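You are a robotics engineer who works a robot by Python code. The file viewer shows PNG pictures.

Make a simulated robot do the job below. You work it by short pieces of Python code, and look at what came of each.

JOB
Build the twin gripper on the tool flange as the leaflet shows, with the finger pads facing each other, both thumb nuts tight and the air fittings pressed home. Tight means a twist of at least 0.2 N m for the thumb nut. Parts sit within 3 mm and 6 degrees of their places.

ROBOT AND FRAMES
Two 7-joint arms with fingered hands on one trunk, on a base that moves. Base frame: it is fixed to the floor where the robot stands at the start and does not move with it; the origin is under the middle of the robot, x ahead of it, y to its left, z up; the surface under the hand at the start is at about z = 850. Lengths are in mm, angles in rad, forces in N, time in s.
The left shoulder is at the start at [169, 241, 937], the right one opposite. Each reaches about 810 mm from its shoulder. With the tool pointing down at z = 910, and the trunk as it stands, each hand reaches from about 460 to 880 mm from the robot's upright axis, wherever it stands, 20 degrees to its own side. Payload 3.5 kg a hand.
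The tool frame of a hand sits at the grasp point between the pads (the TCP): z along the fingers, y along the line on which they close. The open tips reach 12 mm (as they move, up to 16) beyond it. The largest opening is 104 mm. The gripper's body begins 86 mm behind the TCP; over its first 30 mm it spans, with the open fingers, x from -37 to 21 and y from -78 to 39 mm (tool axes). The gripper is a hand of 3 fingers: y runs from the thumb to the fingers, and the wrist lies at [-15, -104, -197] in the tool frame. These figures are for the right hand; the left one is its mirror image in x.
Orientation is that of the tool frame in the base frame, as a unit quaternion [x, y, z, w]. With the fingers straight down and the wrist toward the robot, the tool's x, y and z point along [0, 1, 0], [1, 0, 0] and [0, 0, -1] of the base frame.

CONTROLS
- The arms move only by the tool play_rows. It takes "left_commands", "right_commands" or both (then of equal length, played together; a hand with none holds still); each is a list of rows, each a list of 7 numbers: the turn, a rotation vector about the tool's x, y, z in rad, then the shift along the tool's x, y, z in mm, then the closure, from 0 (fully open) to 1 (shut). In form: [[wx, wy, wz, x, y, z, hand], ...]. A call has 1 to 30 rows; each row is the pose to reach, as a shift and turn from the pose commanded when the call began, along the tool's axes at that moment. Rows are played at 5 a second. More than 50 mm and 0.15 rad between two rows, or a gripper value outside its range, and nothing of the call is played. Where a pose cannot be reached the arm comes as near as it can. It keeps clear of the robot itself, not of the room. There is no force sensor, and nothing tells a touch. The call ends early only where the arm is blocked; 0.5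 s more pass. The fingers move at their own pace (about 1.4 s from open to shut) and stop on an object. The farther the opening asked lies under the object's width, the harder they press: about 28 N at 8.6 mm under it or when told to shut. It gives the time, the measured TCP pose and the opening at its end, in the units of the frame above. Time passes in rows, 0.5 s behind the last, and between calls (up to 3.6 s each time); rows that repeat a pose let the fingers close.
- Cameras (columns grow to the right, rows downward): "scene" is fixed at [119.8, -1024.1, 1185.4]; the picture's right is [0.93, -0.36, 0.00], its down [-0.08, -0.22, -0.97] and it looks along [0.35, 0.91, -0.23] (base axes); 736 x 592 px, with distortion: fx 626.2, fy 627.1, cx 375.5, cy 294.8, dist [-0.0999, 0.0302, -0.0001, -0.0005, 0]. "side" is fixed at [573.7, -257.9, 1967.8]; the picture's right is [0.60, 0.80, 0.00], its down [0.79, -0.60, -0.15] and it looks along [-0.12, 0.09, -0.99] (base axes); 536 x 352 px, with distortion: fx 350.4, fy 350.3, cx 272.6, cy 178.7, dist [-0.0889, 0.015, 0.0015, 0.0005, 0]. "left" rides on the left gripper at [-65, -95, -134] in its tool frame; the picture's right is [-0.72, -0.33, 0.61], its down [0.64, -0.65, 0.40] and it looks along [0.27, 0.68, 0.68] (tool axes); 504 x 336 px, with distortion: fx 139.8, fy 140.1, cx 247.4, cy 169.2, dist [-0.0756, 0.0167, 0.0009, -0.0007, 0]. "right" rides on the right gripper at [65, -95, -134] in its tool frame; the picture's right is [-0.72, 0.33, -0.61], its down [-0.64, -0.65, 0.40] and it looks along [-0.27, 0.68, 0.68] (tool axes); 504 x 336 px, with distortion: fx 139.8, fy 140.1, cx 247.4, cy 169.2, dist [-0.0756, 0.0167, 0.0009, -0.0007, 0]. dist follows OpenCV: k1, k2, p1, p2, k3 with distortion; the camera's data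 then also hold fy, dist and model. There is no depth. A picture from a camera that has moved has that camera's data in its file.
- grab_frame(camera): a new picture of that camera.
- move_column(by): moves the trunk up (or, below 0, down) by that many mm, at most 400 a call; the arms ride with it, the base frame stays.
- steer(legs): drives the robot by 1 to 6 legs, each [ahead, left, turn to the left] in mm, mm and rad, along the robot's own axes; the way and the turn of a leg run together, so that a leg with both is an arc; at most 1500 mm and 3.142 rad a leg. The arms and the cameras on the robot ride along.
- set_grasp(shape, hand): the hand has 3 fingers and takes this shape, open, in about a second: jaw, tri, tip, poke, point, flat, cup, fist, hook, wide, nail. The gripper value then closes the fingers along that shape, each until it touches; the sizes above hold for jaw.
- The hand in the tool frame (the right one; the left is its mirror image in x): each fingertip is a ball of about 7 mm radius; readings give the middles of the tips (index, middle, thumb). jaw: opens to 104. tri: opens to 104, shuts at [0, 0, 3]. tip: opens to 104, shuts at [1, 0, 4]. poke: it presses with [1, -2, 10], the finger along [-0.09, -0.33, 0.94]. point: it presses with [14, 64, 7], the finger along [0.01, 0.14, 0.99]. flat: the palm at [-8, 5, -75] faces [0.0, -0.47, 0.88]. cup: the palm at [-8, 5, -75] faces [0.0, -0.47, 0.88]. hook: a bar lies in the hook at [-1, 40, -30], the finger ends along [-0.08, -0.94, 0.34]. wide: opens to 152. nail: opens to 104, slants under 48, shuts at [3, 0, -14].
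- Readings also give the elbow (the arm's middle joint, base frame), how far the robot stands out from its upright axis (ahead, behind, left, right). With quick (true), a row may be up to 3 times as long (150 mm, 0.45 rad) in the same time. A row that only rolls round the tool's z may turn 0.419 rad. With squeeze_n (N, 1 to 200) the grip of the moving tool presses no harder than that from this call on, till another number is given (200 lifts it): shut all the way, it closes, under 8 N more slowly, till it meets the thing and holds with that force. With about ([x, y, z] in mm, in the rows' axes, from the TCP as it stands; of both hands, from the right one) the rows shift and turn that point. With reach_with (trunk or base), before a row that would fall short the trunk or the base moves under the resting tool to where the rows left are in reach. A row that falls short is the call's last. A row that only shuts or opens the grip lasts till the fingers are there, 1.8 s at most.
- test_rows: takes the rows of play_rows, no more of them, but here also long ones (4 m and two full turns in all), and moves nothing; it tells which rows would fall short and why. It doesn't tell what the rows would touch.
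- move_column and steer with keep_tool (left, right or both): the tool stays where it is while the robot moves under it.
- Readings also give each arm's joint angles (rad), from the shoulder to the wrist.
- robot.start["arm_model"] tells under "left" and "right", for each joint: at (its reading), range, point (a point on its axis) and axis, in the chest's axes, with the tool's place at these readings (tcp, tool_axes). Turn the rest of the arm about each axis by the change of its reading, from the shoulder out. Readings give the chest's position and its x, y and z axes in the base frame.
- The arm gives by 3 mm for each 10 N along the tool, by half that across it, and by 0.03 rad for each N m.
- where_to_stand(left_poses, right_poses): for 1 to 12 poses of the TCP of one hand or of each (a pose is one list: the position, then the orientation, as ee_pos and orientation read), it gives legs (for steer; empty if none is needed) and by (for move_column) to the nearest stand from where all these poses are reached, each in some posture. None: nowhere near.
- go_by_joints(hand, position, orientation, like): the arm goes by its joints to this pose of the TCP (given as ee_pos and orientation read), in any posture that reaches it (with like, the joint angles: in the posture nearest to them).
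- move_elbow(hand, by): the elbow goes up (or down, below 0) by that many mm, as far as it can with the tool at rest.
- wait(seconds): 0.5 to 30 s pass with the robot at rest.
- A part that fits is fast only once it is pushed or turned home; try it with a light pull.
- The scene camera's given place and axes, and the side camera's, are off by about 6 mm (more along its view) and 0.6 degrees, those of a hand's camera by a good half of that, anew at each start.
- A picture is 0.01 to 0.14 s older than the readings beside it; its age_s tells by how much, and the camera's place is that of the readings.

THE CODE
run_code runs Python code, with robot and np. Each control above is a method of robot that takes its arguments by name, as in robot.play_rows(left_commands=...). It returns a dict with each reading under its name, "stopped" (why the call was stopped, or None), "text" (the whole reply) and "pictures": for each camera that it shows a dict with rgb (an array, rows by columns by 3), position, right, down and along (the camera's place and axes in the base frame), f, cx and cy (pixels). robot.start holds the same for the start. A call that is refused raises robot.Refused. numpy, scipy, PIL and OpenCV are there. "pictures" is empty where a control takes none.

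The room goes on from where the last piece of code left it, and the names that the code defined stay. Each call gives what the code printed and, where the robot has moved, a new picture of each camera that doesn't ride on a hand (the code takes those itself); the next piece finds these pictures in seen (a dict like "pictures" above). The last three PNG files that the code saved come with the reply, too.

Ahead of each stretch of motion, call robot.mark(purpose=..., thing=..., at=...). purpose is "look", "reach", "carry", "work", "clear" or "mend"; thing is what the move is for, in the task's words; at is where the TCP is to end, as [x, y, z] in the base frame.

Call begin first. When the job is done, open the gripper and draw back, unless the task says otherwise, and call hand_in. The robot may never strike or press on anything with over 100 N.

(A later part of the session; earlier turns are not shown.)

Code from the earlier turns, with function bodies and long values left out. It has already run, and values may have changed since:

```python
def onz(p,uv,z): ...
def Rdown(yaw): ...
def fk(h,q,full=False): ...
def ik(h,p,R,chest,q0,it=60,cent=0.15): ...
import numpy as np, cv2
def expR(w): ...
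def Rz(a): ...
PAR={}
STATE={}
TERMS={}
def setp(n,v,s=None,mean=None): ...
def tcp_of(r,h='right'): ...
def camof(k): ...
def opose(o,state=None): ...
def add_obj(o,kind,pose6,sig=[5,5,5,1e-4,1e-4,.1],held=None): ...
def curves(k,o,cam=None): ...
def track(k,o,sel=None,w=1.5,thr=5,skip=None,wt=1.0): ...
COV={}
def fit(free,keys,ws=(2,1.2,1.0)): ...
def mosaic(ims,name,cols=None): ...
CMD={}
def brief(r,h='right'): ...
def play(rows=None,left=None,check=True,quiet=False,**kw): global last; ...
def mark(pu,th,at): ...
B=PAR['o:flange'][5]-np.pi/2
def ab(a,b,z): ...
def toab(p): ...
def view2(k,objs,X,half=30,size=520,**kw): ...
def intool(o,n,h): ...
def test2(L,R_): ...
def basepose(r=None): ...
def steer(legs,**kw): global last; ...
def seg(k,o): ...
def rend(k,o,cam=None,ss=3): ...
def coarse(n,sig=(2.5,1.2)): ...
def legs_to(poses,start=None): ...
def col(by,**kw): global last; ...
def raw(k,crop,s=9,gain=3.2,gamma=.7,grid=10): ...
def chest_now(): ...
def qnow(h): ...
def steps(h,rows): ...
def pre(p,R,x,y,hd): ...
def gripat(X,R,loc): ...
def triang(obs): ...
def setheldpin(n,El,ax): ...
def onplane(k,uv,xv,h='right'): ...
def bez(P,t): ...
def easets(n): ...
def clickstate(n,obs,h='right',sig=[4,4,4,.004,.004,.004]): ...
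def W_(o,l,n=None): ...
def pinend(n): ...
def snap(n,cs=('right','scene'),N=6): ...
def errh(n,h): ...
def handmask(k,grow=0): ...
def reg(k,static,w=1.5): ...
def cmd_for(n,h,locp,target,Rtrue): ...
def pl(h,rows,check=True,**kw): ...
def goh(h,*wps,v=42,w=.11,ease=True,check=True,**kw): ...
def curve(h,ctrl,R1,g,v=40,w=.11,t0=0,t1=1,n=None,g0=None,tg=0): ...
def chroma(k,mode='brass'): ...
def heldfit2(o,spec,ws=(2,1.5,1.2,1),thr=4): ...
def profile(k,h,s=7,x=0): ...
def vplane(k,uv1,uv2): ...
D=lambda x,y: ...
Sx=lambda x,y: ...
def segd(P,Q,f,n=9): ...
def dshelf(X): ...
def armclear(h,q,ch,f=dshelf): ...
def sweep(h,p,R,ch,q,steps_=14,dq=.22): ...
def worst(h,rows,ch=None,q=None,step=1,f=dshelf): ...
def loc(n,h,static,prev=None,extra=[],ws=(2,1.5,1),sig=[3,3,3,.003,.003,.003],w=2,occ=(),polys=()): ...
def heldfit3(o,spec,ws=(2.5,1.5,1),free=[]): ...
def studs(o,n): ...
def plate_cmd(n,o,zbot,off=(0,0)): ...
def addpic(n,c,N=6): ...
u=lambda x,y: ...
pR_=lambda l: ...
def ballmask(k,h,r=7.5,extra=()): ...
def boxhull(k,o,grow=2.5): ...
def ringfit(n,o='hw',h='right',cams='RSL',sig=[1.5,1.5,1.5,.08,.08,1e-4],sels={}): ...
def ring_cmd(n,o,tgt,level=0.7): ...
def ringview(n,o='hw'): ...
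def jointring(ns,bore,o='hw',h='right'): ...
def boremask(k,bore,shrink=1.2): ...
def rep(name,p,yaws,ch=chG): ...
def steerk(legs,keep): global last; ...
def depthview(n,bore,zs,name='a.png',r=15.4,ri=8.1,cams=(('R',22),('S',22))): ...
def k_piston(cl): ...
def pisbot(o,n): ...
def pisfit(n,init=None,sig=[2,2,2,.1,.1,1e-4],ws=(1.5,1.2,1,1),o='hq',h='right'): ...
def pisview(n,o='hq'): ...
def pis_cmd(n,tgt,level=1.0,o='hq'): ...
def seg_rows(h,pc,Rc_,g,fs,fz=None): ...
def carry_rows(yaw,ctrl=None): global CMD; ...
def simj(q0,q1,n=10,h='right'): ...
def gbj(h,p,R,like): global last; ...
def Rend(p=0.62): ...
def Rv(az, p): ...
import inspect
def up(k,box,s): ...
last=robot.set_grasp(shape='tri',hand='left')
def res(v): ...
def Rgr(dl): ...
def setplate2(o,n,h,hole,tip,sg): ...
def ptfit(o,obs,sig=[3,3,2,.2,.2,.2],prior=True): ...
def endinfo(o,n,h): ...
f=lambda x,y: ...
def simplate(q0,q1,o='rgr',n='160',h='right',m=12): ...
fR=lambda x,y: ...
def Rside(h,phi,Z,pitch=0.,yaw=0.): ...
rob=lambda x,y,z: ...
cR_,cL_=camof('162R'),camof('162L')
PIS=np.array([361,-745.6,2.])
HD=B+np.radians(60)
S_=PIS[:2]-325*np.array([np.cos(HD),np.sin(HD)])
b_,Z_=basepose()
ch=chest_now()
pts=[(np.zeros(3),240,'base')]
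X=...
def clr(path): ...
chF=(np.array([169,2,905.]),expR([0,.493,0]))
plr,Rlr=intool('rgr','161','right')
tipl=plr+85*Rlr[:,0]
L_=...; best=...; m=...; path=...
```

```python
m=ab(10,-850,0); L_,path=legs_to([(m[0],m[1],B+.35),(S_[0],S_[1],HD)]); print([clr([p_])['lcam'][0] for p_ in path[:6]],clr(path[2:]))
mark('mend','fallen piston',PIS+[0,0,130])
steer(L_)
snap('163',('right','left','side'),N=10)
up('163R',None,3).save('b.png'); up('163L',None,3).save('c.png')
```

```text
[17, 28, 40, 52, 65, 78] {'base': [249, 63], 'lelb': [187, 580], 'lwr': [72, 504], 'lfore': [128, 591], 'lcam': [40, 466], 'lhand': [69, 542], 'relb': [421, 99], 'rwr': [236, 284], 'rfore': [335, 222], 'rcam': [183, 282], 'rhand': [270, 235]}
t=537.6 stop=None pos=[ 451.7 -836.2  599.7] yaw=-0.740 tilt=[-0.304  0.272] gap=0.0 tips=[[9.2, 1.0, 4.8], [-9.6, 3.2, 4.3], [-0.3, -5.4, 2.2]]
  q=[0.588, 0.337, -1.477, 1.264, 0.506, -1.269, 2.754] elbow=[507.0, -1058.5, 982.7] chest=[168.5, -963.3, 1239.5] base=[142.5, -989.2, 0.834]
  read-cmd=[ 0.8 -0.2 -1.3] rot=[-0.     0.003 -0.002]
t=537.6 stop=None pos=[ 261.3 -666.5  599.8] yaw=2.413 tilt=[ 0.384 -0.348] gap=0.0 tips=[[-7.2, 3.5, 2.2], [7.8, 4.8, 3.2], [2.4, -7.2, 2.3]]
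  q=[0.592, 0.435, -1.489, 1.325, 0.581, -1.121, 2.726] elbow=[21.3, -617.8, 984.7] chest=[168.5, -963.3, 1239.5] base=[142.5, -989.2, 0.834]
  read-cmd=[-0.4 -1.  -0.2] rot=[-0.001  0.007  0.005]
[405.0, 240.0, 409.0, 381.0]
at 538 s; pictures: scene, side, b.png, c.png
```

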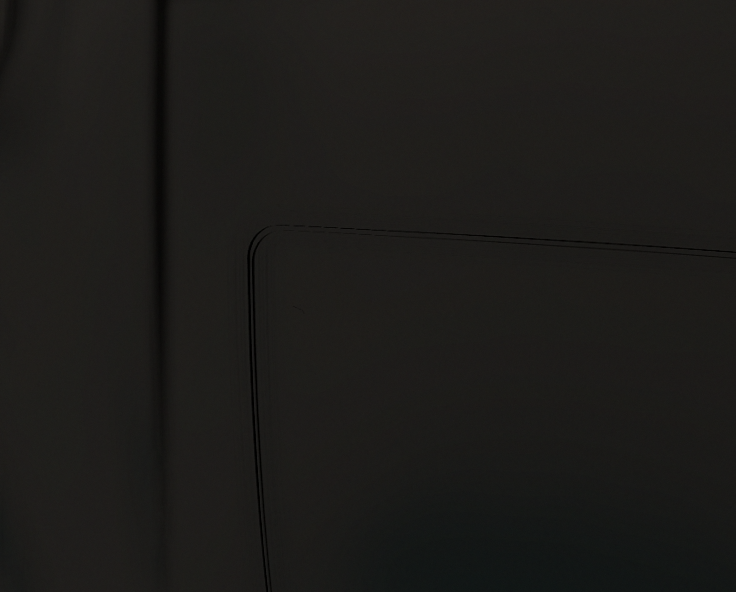

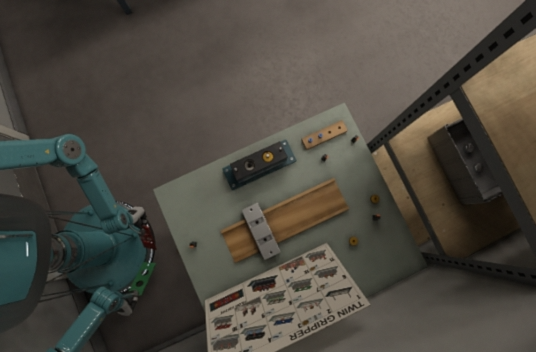

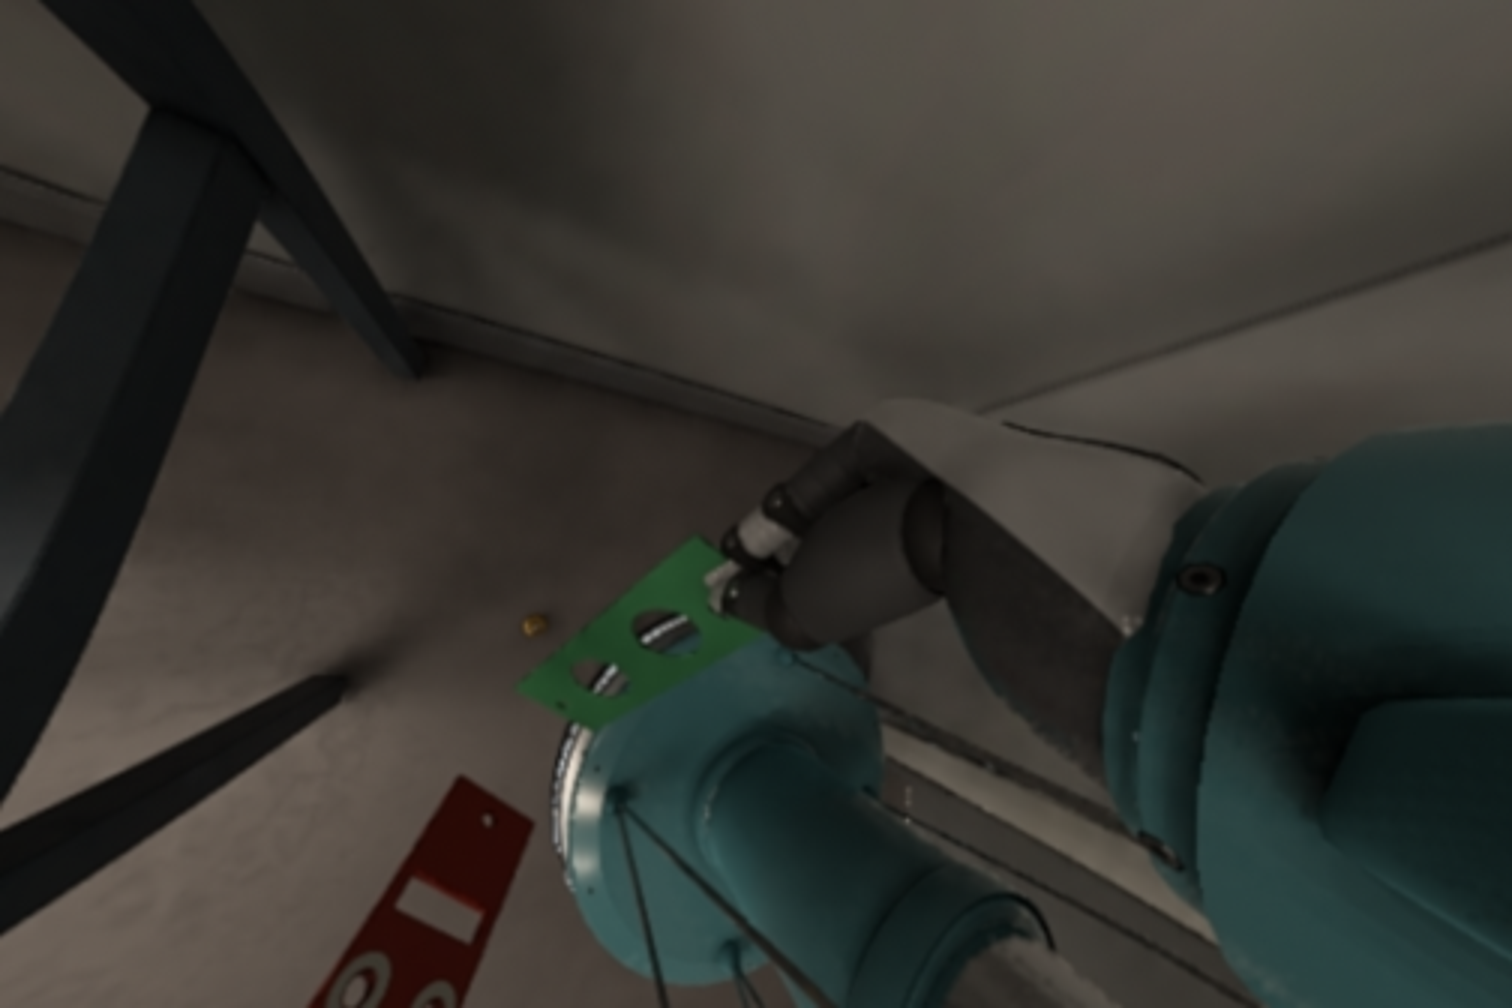

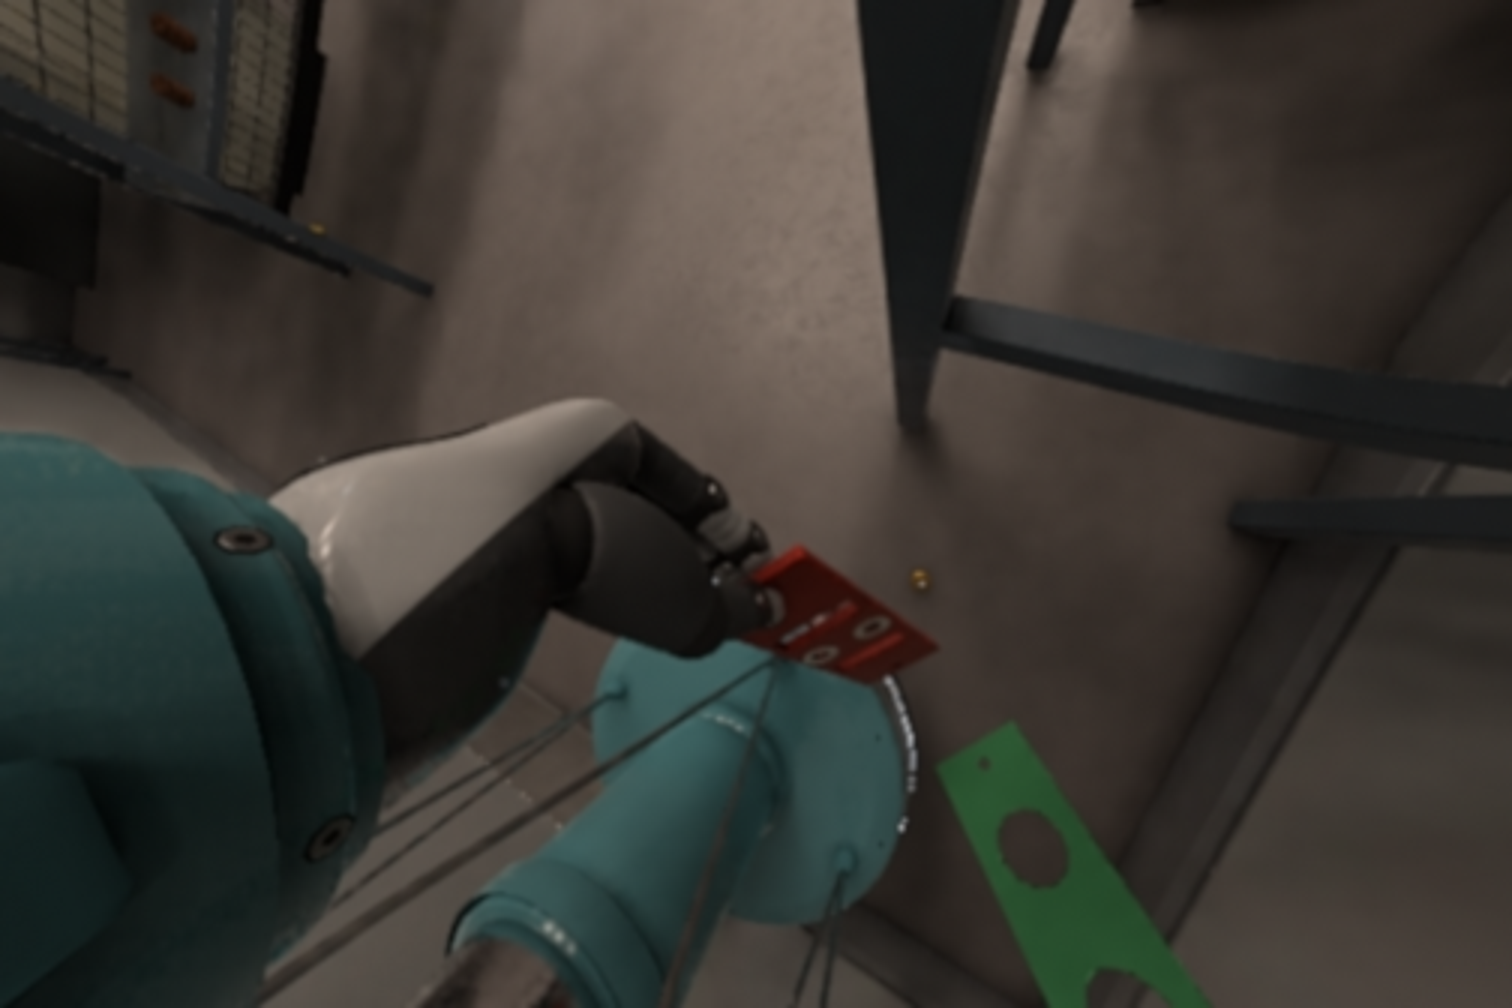

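```python
print(last['trunk travel left (down, up)'])
col(last['trunk travel left (down, up)'][0])
snap('164',('right','left'),N=10)
b_,Z_=basepose()
for h in ('left','right'): print(h,((tcp_of(last,h)[0]-b_)@Z_).round(),(tcp_of(last,h)[1][:,2]@Z_).round(2))
up('164R',None,3).save('b.png'); up('164L',None,3).save('c.png')
```

```text
[-333.0, 421.0]
dz -333.0 [0.0, 754.0]
t=542.2 stop=None pos=[ 451.4 -837.1  267. ] yaw=-0.740 tilt=[-0.3    0.274] gap=0.0 tips=[[9.2, 1.0, 4.8], [-9.0, 2.2, 4.1], [-0.3, -5.4, 2.2]]
  q=[0.157, 0.161, -0.646, 1.607, -0.26, -1.395, 2.3] elbow=[418.9, -1092.0, 603.5] chest=[257.7, -865.5, 906.5] base=[142.5, -989.2, 0.834]
  read-cmd=[ 0.8 -0.2 -1.3] rot=[-0.     0.003 -0.002]
t=542.2 stop=None pos=[ 260.8 -665.   267.1] yaw=2.414 tilt=[ 0.378 -0.35 ] gap=0.0 tips=[[-5.8, 3.6, 3.0], [7.8, 4.8, 3.2], [1.1, -7.1, 1.9]]
  q=[0.138, 0.25, -0.613, 1.658, -0.089, -1.3, 2.257] elbow=[-5.0, -708.2, 613.3] chest=[257.7, -865.5, 906.5] base=[142.5, -989.2, 0.834]
  read-cmd=[-0.4 -1.  -0.2] rot=[-0.001  0.007  0.005]
[404.0, 240.0, 369.0, 339.0]
left [319. 131. 267.] [-0.   -0.52 -0.86]
right [ 320. -126.  267.] [-0.    0.41 -0.91]
at 542 s; pictures: scene, side, b.png, c.png
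```

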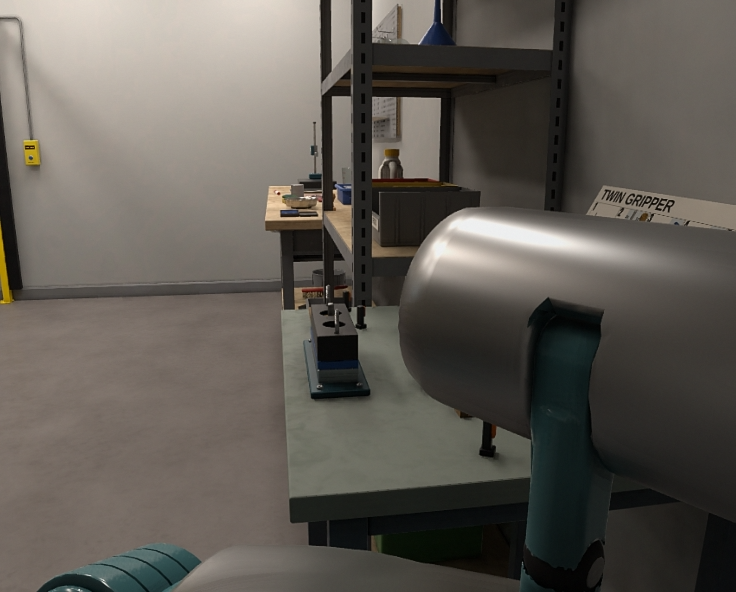

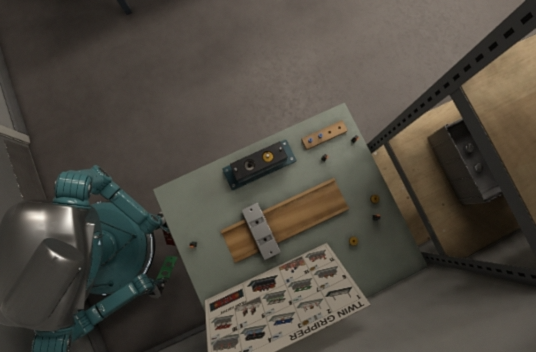

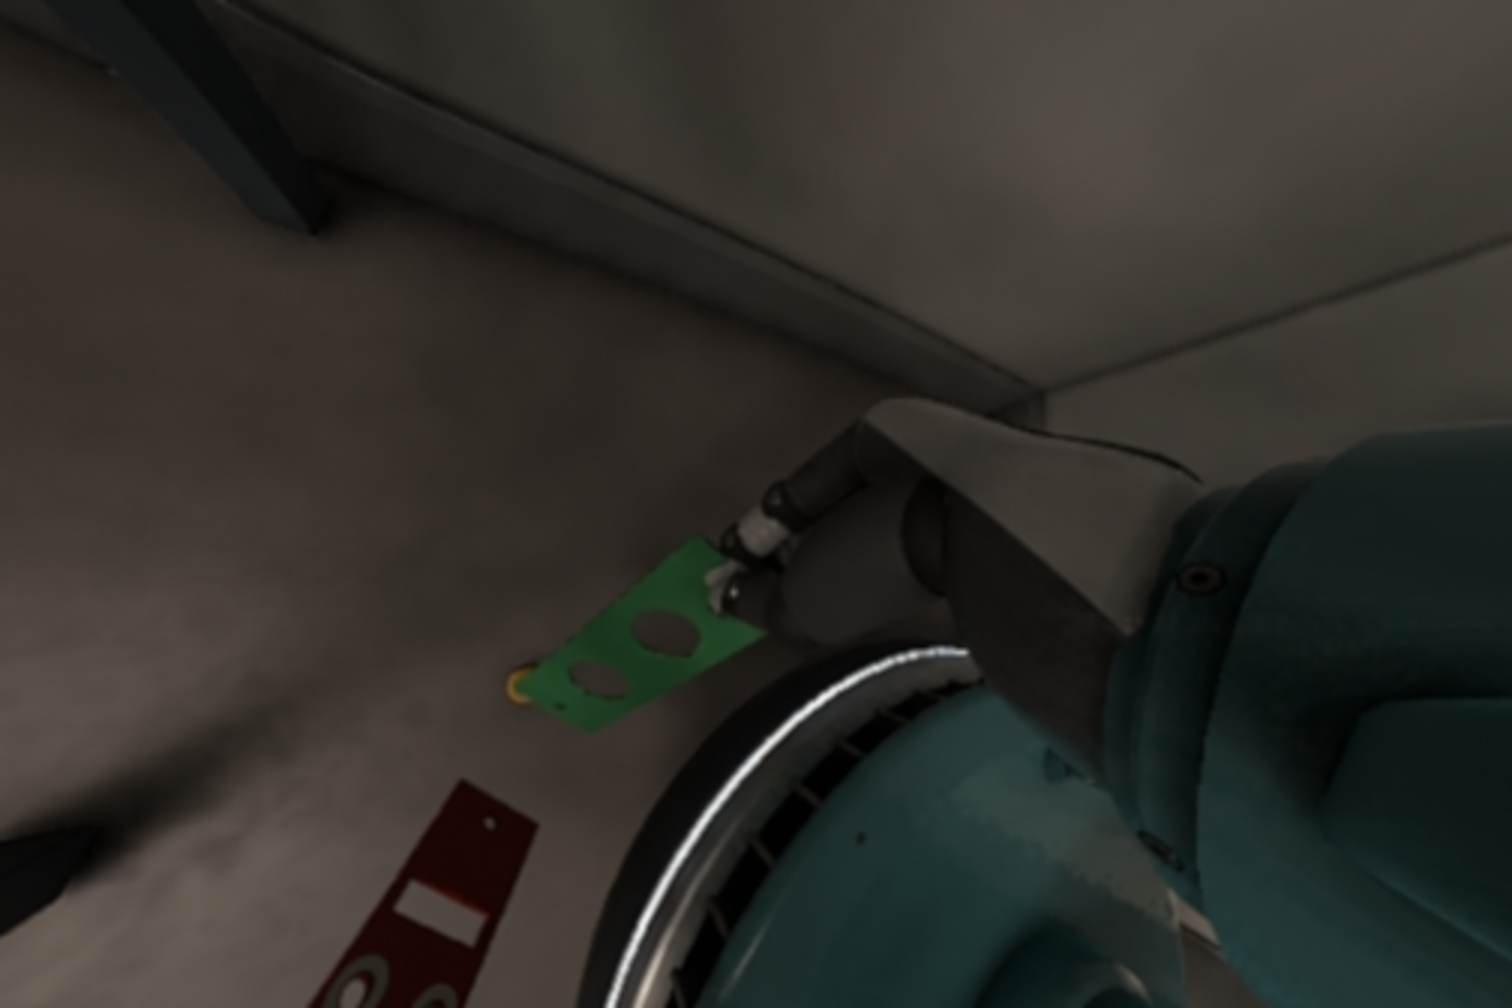

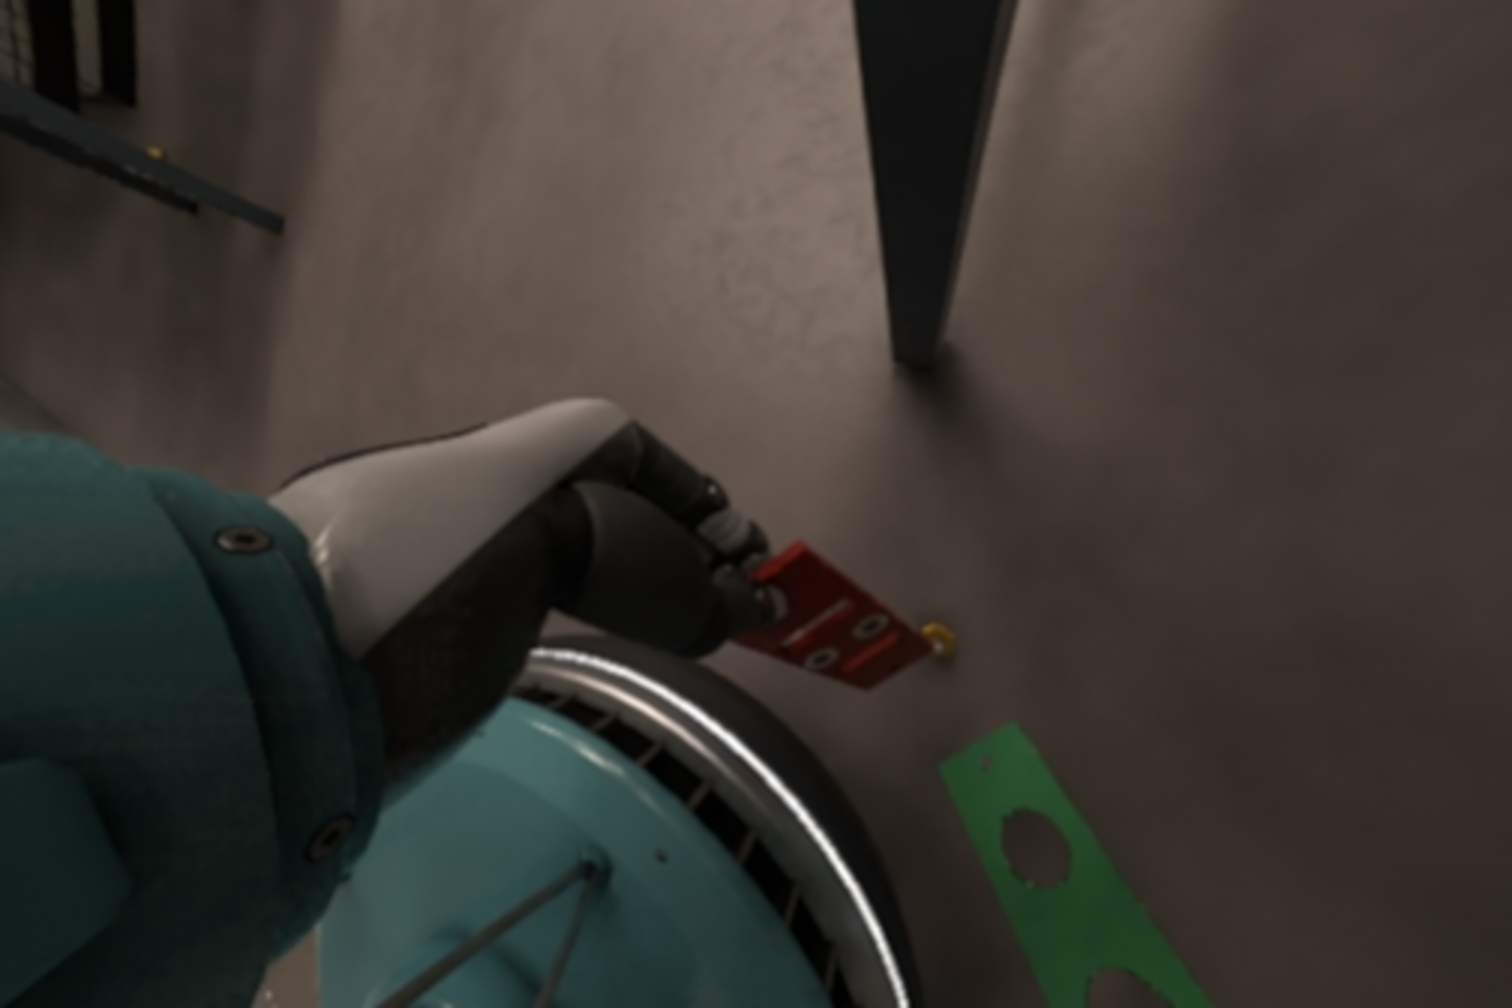

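```python
WS={('L','rgr'):'t\\+y|t-y|t\\+x|c|h\\+',('R','rgr'):'t\\+y|t-y|t\\+x|c',('L','lred'):'t\\+y|t-y|t\\+x|po',('R','lred'):'t\\+y|t-y|po|sA|sB|h\\+'}
def winfo(n):
    b,Z=basepose(STATE[n]['r']); out={}
    for o,h in (('lred','left'),('rgr','right')):
        p,R=opose(o,n); E=np.array([p+R@[85,s*28,0] for s in (1,-1)]); E=(E-b)@Z; E=E[np.argsort(E[:,0])]; ax=R[:,0]@Z; out[o]=(E,ax,R[:,2]@Z)
        print(o,'edge',E.round(1).tolist(),'th %.3f'%np.arctan2(abs(ax[1]),-ax[2]),'pitch %.3f'%np.arctan2(ax[0],-ax[2]),end=' | '); endinfo(o,n,h)
    G,ag,ng=out['rgr']; Rd,ar,nr=out['lred']
    print('red edge over gasket face',((Rd-G.mean(0))@ng).round(1),'up it',(-(Rd-G.mean(0))@ag).round(1),'| gasket edge over red face',((G-Rd.mean(0))@nr).round(1),'up it',(-(G-Rd.mean(0))@ar).round(1),'nL',PAR['n:%s:left'%n].round(3))
    return out
def wfit(n,prev=None,ws=(4,3,2,1.2,.8),sel=WS,thr=2.5):
    if prev: PAR['n:%s:left'%n][:]=PAR['n:%s:left'%prev]; PAR['n:%s:right'%n][:]=PAR['n:%s:right'%prev]
    setp('n:%s:left'%n,PAR['n:%s:left'%n],[3,3,3,.005,.005,.005]); setp('n:%s:right'%n,PAR['n:%s:right'%n],[.01,.01,.01,1e-5,1e-5,1e-5])
    handmask(n+'L'); handmask(n+'R')
    for o in ('lred','rgr'):
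        for k in [k for k in TERMS if k[1]==o]: del TERMS[k]
        setp('o:'+o,PAR['o:'+o],[4,4,.7,.15,.15,.15])
    keys=[]
    for (c,o),s in sel.items(): track(n+c,o,w=ws[0],sel=s,thr=thr); keys.append((n+c,o))
    fit(['n:%s:left'%n,'o:lred','o:rgr'],keys,ws=ws); return winfo(n)
def wshow(n,X=None,half=60,name='a.png',objs=['lred','rgr'],**kw):
    if X is None: pg,Rg=opose('rgr',n); pr_,Rr_=opose('lred',n); X=(pg+60*Rg[:,0]+pr_+60*Rr_[:,0])/2
    mosaic([view2(n+c,objs,X,half=half,size=900,gain=2.6,**kw) for c in 'LR'],name)
PAR['n:164:left'][:]=0; PAR['n:164:right'][:]=0
ptfit('lred',[('164L',(85,28,0),fR(937,648)),('164L',(85,-28,0),fR(867,688)),('164L',(0,16,0),fR(871,626)),('164L',(0,-16,0),fR(820,659)),('164R',(73,0,0),fR(490,823)),('164R',(85,-28,0),fR(538,824))],sig=[4,4,1,.3,.3,.3])
ptfit('rgr',[('164R',(85,28,0),fR(592,733)),('164R',(85,-28,0),fR(515,687)),('164R',(-30,0,0),fR(666,632)),('164L',(73,0,0),fR(987,763)),('164L',(30,0,0),fR(1036,847))],sig=[4,4,1,.3,.3,.3])
W=wfit('164',ws=(2,1.5,1,.8)); wshow('164',half=75)
```

```text
lred [ -1.896  -8.189 -74.503   1.538  -0.058  -1.628] [ 0.1  0.1 -0.7  2.  -0.5  0.4  0.3 -0.2 -1.5 -0.5 -0.9  0.9 -1.9 -0.5 -1.6 -0.  -0.8 -0.6]
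rgr [ -1.401 -21.037 -74.242   1.282   0.032  -1.563] [-1.1 -0.6 -1.1 -0.9 -0.8 -0.8 -0.7  1.8 -2.2  0.7 -0.7 -0.9  0.1 -0.2  0.2  0. ]
lred edge [[285.1, 39.5, 136.4], [341.0, 37.3, 136.1]] th 0.575 pitch -0.032 | lred hole [-1.2 -5.2  1.5] tip [  3.7 -10.7 159.3] roll 0.039
rgr edge [[296.2, -18.9, 144.7], [352.2, -19.9, 145.6]] th 0.713 pitch 0.032 | rgr hole [-0.6 -1.4  3.4] tip [  3.3 -47.4 154.6] roll 0.009
red edge over gasket face [38.8 37. ] up it [-44.2 -44.4] | gasket edge over red face [53.2 52.8] up it [-24.6 -22.8] nL [-0.915 -2.553  0.325  0.008 -0.005  0.004]
at 542 s; pictures: a.png
```

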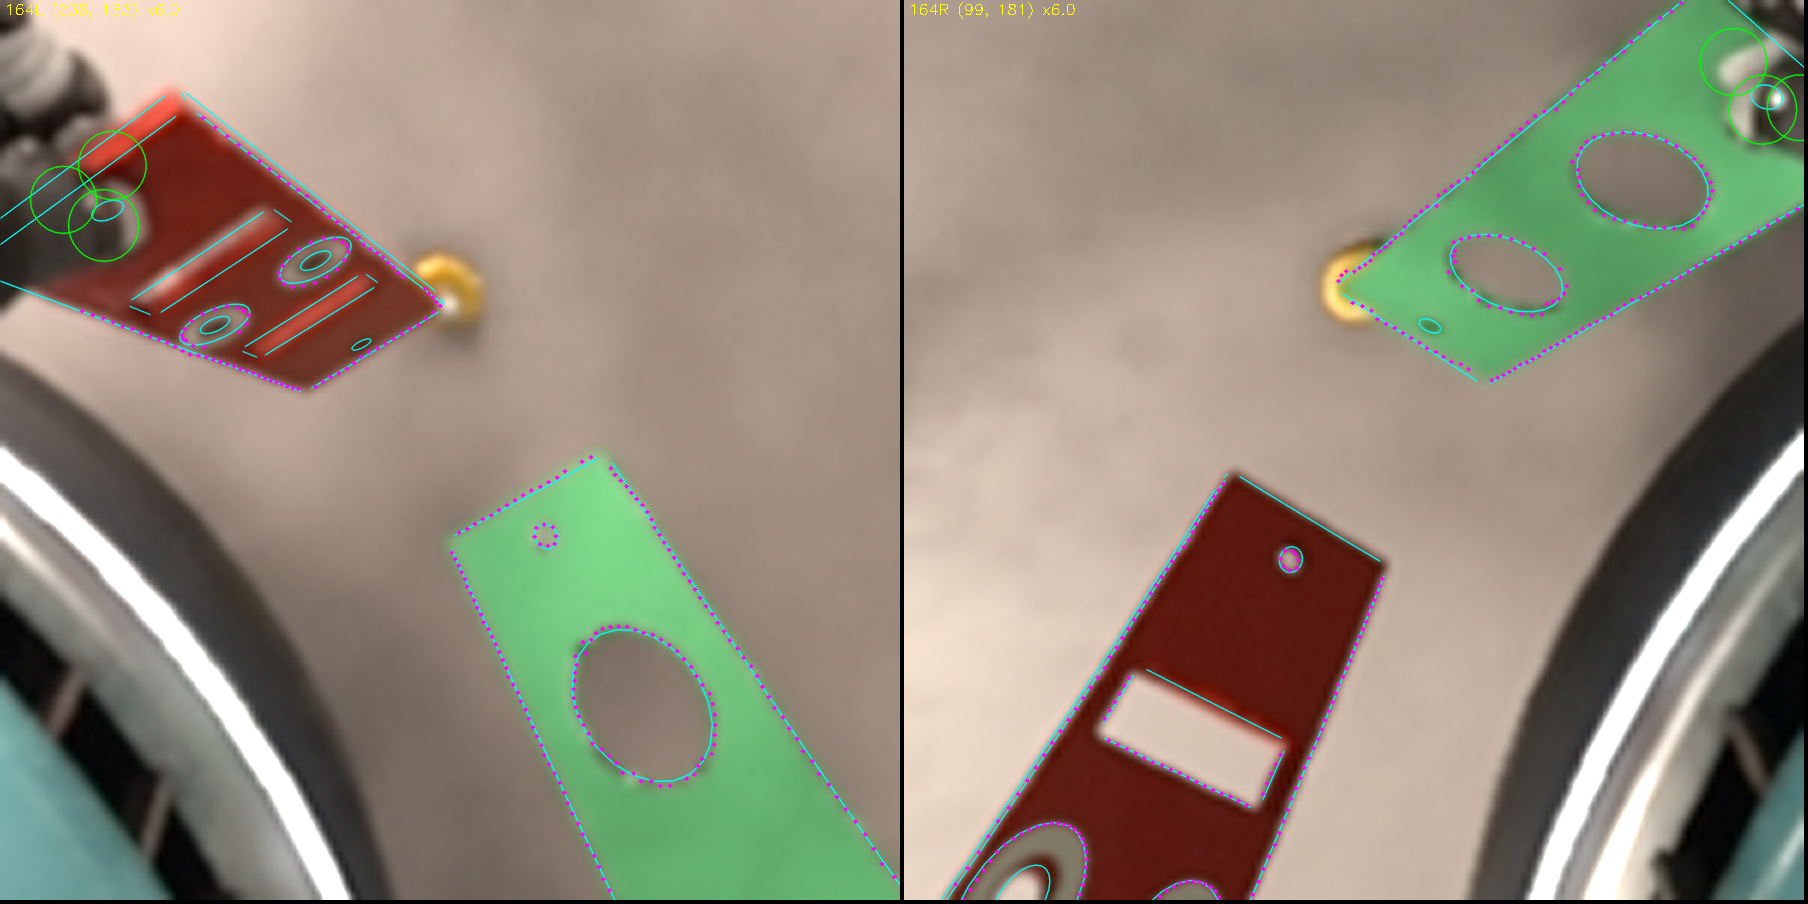

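```python
print(PAR['o:pisR'],PAR['o:hq'],[ (k,v) for k,v in list(curves('164L','pisR')[0].items())][:8])
X=triang([('164L',(238+447/6-.5,150+291/6-.5)),('164R',(99+(1360-904)/6-.5,181+284/6-.5))]); b_,Z_=basepose(); print('disc',((X-b_)@Z_).round(1),((PIS-b_)@Z_).round(1))
PX=(X-b_)@Z_
plr,Rlr=intool('rgr','164','right'); tipl=plr+85*Rlr[:,0]
Rp=Z_@Rdown(0); pR=rob(PX[0]+22,PX[1],52)-Rp@tipl
Rr=curve('right',[rob(385,-90,262),rob(400,-10,250),pR],Rp,1.,n=18,t1=.8)
Lr=curve('left',[rob(330,200,250),rob(325,205,205)],CMD['left'][1],1.,n=10); Lr+=[Lr[-1]]*(len(Rr)-len(Lr))
print(steps('left',Lr),steps('right',Rr),((pR-b_)@Z_).round(),[((r[0]+r[1]@tipl-b_)@Z_).round().tolist() for r in Rr[::3]])
print(test2(Lr,Rr))
```

```text
[ 581.12  -525.312  885.584    0.       0.       0.   ] [-0.982  3.716  9.343 -0.097 -0.082 -4.967] [('os1', ('s', array([0., 0., 0.]), np.float64(16.039428890954245), np.float64(-30.982970820606127), np.float64(-23.732855517168254), 1)), ('os2', ('s', array([0., 0., 0.]), np.float64(16.039428890954245), np.float64(-30.982970820606127), np.float64(-23.732855517168254), -1)), ('otf', ('a', array([  0.   ,   0.   , -22.233]), np.float64(15.716709909914064), -1)), ('obn', ('a', array([  0.   ,   0.   , -32.483]), np.float64(15.716709909914064), 1)), ('bu', ('a', array([  0.   ,   0.   , -25.963]), np.float64(16.039428890954245), 1)), ('bd', ('a', array([  0.   ,   0.   , -28.774]), np.float64(16.039428890954245), 1)), ('rs1', ('s', array([0., 0., 0.]), np.float64(4.662292236714372), np.float64(-21.232855517168254), -1.0, 1)), ('rs2', ('s', array([0., 0., 0.]), np.float64(4.662292236714372), np.float64(-21.232855517168254), -1.0, -1))]
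disc [335.9  24.9 -55.2] [327.2   2.5   2. ]
(np.float64(11.507782455923838), np.float64(0.0)) (np.float64(11.249429873239288), np.float64(0.11850710147269881)) [405.  22. 207.] [[324.0, -18.0, 144.0], [326.0, -11.0, 133.0], [329.0, -7.0, 119.0], [335.0, -4.0, 103.0], [347.0, -3.0, 85.0], [356.0, 14.0, 64.0]]
True
at 542 s; pictures: scene, side
```

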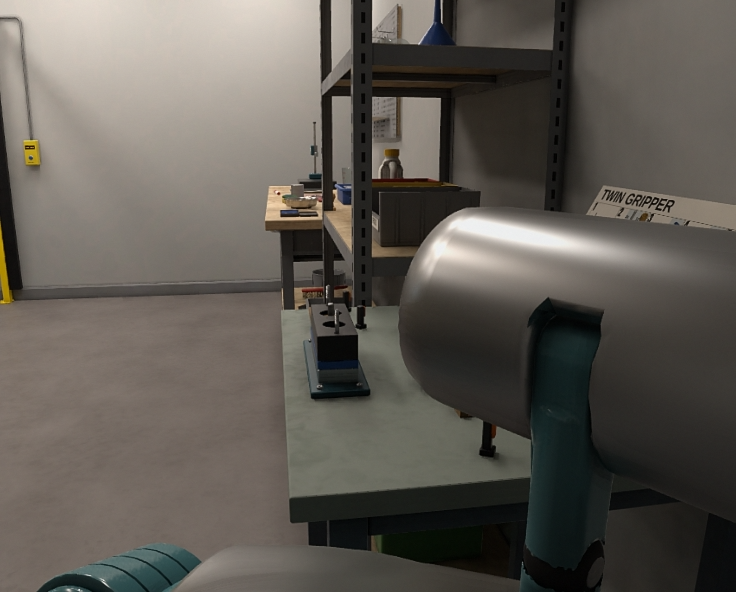

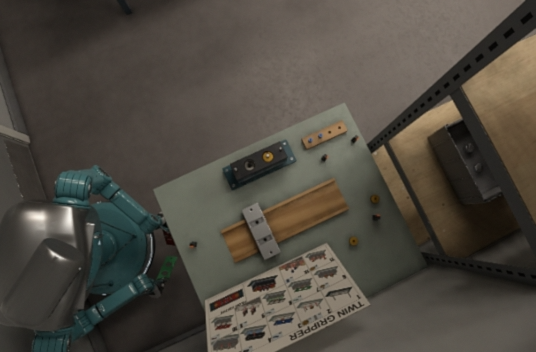

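```python
X=triang([('164L',(238+447/6-.5,165+291/6-.5)),('164R',(99+(1360-904)/6-.5,181+284/6-.5))]); PX=(X-b_)@Z_; print('disc',PX.round(1))
assert abs(PX[2]-8)<12
pR=rob(PX[0]+22,PX[1],52)-Rp@tipl
Rr=curve('right',[rob(385,-90,262),rob(400,-20,250),pR],Rp,1.,n=17,t1=.8)
Lr=curve('left',[rob(330,200,250),rob(325,205,205)],CMD['left'][1],1.,n=10); Lr+=[Lr[-1]]*(len(Rr)-len(Lr))
print(steps('right',Rr))
mark('mend','fallen piston',pR)
if test2(Lr,Rr): play(Rr,left=Lr,check=False,quiet=True); brief(last); brief(last,'left')
snap('165',('right','left'),N=12)
W=wfit('165','164',ws=(3,2,1.5,1,.8)); wshow('165',X=X+[0,0,30],half=70)
```

```text
disc [328.7   7.4   8.2]
(np.float64(11.003275172194062), np.float64(0.12591379531474298))
t=546.1 stop=None pos=[ 408.4 -691.8  204. ] yaw=0.832 tilt=[-0.007  0.005] gap=0.0 tips=[[9.2, 1.0, 4.8], [-9.2, 2.0, 3.2], [-0.3, -5.4, 2.2]]
  q=[0.632, -0.047, -1.388, 0.806, -0.682, -0.873, 1.845] elbow=[447.8, -952.2, 601.5] chest=[257.6, -865.6, 906.7] base=[142.5, -989.2, 0.834]
  read-cmd=[ 0.8  0.4 -2.6] rot=[0.005 0.007 0.001]
  TEXT: left joints allow a turn about the tool's z of: [2.269, -1.745] | right joints allow a turn about the tool's z of: [0.175, -1.92]
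t=546.1 stop=None pos=[ 208.5 -611.8  205.3] yaw=2.414 tilt=[ 0.381 -0.353] gap=0.0 tips=[[-8.0, 6.0, 4.0], [10.0, 4.8, 2.9], [-0.9, -6.3, 1.6]]
  q=[0.192, 0.318, -0.531, 1.372, 0.033, -1.019, 2.155] elbow=[-7.6, -683.8, 610.5] chest=[257.6, -865.6, 906.7] base=[142.5, -989.2, 0.834]
  read-cmd=[-1.4 -0.9  0.3] rot=[-0.004  0.003  0.005]
  TEXT: left joints allow a turn about the tool's z of: [2.269, -1.745] | right joints allow a turn about the tool's z of: [0.175, -1.92]
lred edge [[287.9, 109.8, 77.1], [343.8, 110.8, 73.6]] th 0.595 pitch -0.051 | lred hole [-2.6 -4.4  1.3] tip [  3.4 -11.9 159.1] roll -0.023
rgr edge [[350.5, 34.7, 53.1], [352.7, -21.2, 51.3]] th 0.020 pitch -0.290 | rgr hole [-0.1 -2.4  1.2] tip [  1.9 -47.4 152.7] roll -0.040
red edge over gasket face [63.2  8.7] up it [ 3.7 16.3] | gasket edge over red face [52.  97.4] up it [-59.3 -92.1] nL [-0.597 -3.056  0.262 -0.007  0.003  0.013]
at 546 s; pictures: scene, side, a.png
```

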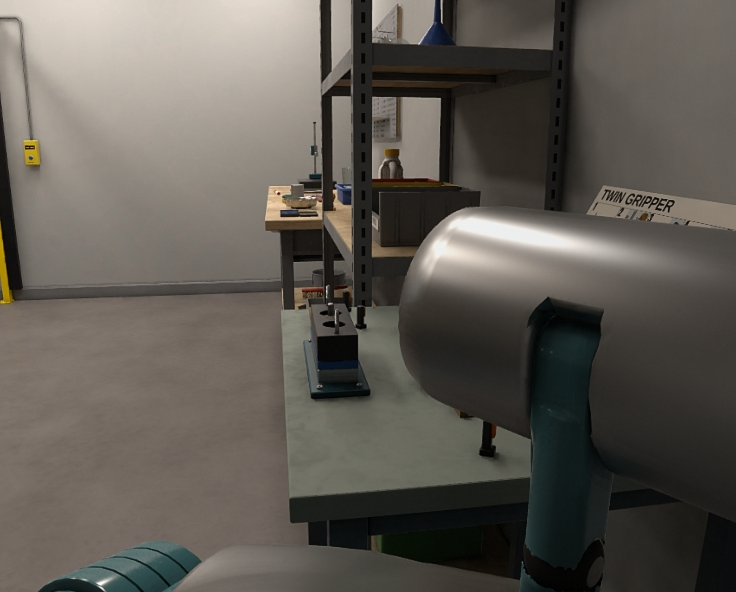

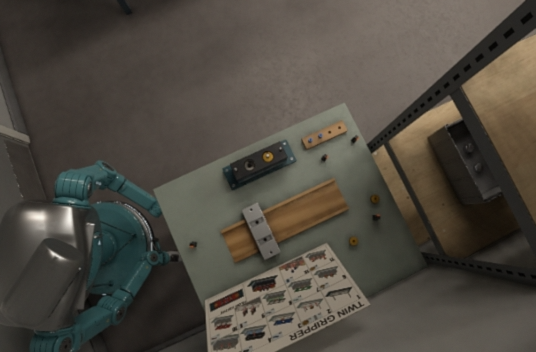

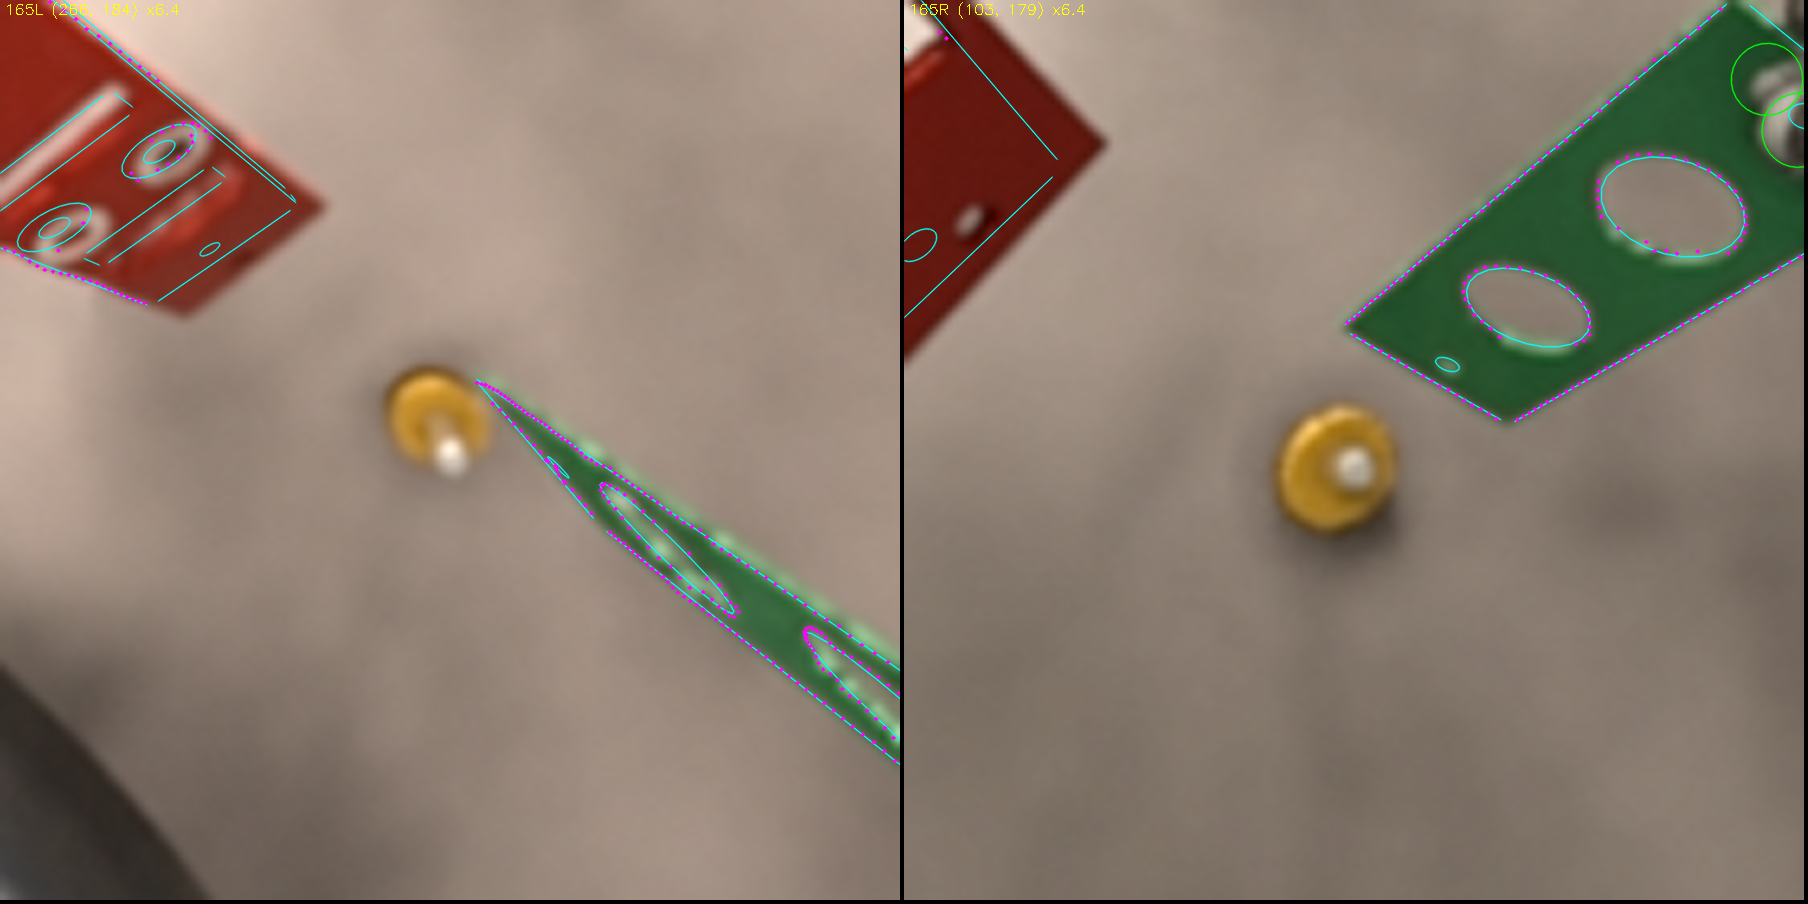

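```python
src=inspect.getsource(coarse).replace('def coarse','def coarse2').replace("sg=1 if o=='rred' else -1","sg=1").replace("(('lgr','left',1),('rred','right',-1))","(('rgr','right',-1),('lred','left',-1))").replace("([-1,-1,0] if o=='lgr' else [0,-3,1])","([0,-1.8,2.5] if o=='rgr' else [-1,-4,1])").replace("'lgr'","'rgr'").replace("'rred'","'lred'").replace("o:lgr","o:rgr").replace("o:rred","o:lred")
exec(inspect.getsource(seg).replace("o=='rred'","o in ('rred','lred')")); exec(inspect.getsource(rend).replace("o=='rred'","o in ('rred','lred')")); exec(src)
def wsnap(n,prev,N=12,snapit=True,sig=(2.5,1.2)):
    if snapit: snap(n,('right','left'),N=N)
    PAR['n:%s:left'%n][:]=PAR['n:%s:left'%prev]; PAR['n:%s:right'%n][:]=0
    coarse2(n,sig); return wfit(n,None,ws=(1.2,1,.8))
W=wsnap('165','164',snapit=False)
top=triang([('165L',(266+451/6.43-.5,184+456/6.43-.5)),('165R',(103+(1354-904)/6.43-.5,179+468/6.43-.5))]); print('rod top',((top-b_)@Z_).round(1))
add_obj('fp','piston',np.r_[top,0,0,0],[3,3,6,1e-4,1e-4,1e-4])
for k in ('165L','165R'): track(k,'fp',w=1.5,thr=2.5,sel='o|r')
fit(['o:fp'],[('165L','fp'),('165R','fp')],ws=(1.5,1,.8)); print(((opose('fp')[0]-b_)@Z_).round(1),COV['o:fp'].round(2))
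wshow('165',X=X+[0,0,30],half=45,objs=['lred','rgr','fp'])
```

```text
lred edge [[296.4, 102.9, 80.1], [352.2, 107.0, 77.7]] th 0.641 pitch 0.012 | lred hole [-1.2 -2.2 -0.3] tip [ -4.5 -19.5 156.8] roll -0.059
rgr edge [[350.8, 34.3, 51.2], [352.9, -21.6, 49.5]] th 0.020 pitch -0.293 | rgr hole [-0.6 -1.7  3.2] tip [  1.5 -47.2 154.5] roll -0.037
red edge over gasket face [57.4  3.2] up it [10.6 24.3] | gasket edge over red face [42.1 85.8] up it [-64.7 -99.6] nL [ 2.07  -3.186 -0.525 -0.003  0.019  0.009]
rod top [326.3   6.1  30.3]
[327.2   4.6  28.3] [0.28 0.21 0.88 0.   0.   0.  ]
at 546 s; pictures: a.png
```

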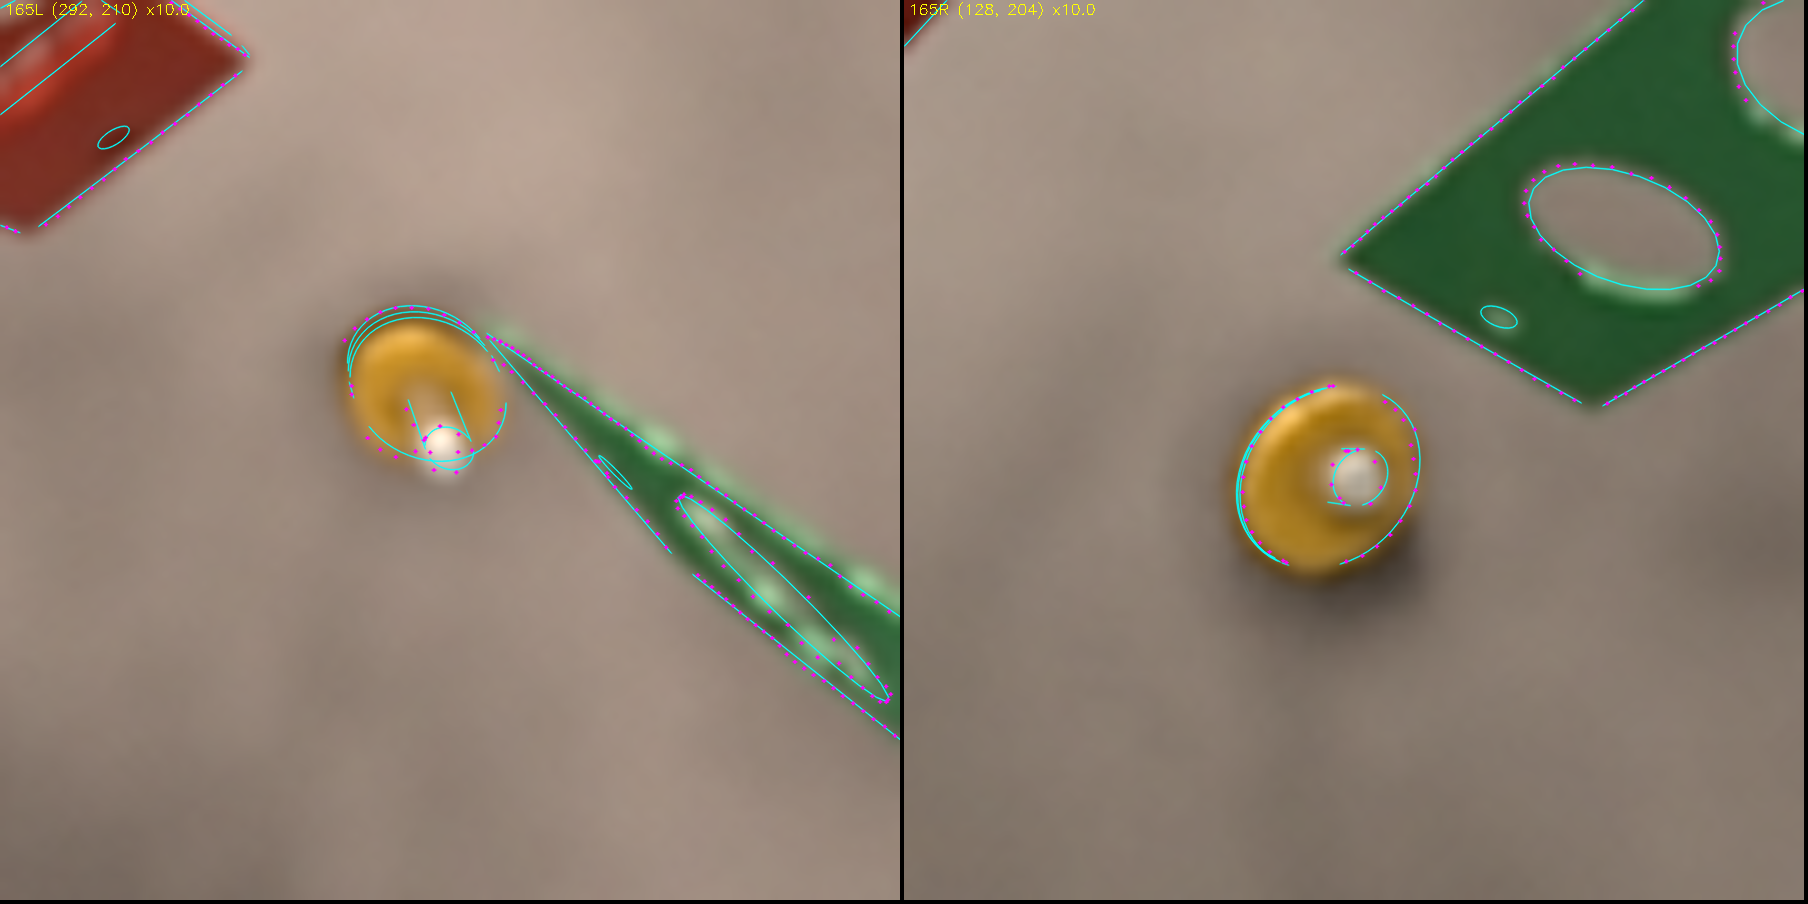

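```python
E0=W['rgr'][0].mean(0); C0=CMD['right']
def edge_rows(pts): return [(C0[0]+Z_@(np.array([x,5.5,z])-E0),C0[1],1.) for x,z in pts]
rows=edge_rows([(350,45),(346,34),(341,26),(336,24),(332,24),(328,24),(324,24),(320,24.5),(316,25.3),(313,26)])
mark('mend','fallen piston',rows[-1][0])
pl('right',rows)
W=wsnap('166','165'); wshow('166',X=X+[0,0,20],half=45,objs=['lred','rgr','fp'])
```

```text
t=548.6 stop=None pos=[ 383.4 -720.6  180.5] yaw=0.830 tilt=[-0.006  0.002] gap=0.0 tips=[[9.2, 1.0, 4.8], [-9.2, 2.0, 3.2], [0.7, -6.3, 2.7]]
  q=[0.597, -0.124, -1.484, 0.602, -0.777, -0.838, 2.054] elbow=[421.9, -945.3, 605.3] chest=[257.7, -865.4, 906.4] base=[142.5, -989.2, 0.834]
  read-cmd=[ 1.3  0.9 -1.7] rot=[ 0.002  0.006 -0.002]
  TEXT: right joints allow a turn about the tool's z of: [0.0, -1.745]
lred edge [[291.4, 101.3, 82.5], [347.3, 104.1, 79.3]] th 0.672 pitch -0.018 | lred hole [ 2.2  0.2 -0.6] tip [ -0.1 -19.8 156.1] roll -0.044
rgr edge [[322.8, 30.5, 25.4], [323.7, -25.5, 25.1]] th 0.002 pitch -0.214 | rgr hole [ 0.2 -2.9  1.1] tip [ -0.3 -36.3 155.5] roll -0.020
red edge over gasket face [ 41.5 -13.8] up it [49.  57.6] | gasket edge over red face [22.3 65.9] up it [ -88.3 -123.4] nL [ 4.098 -1.647 -0.398 -0.024  0.025  0.004]
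at 549 s; pictures: scene, side, a.png
```

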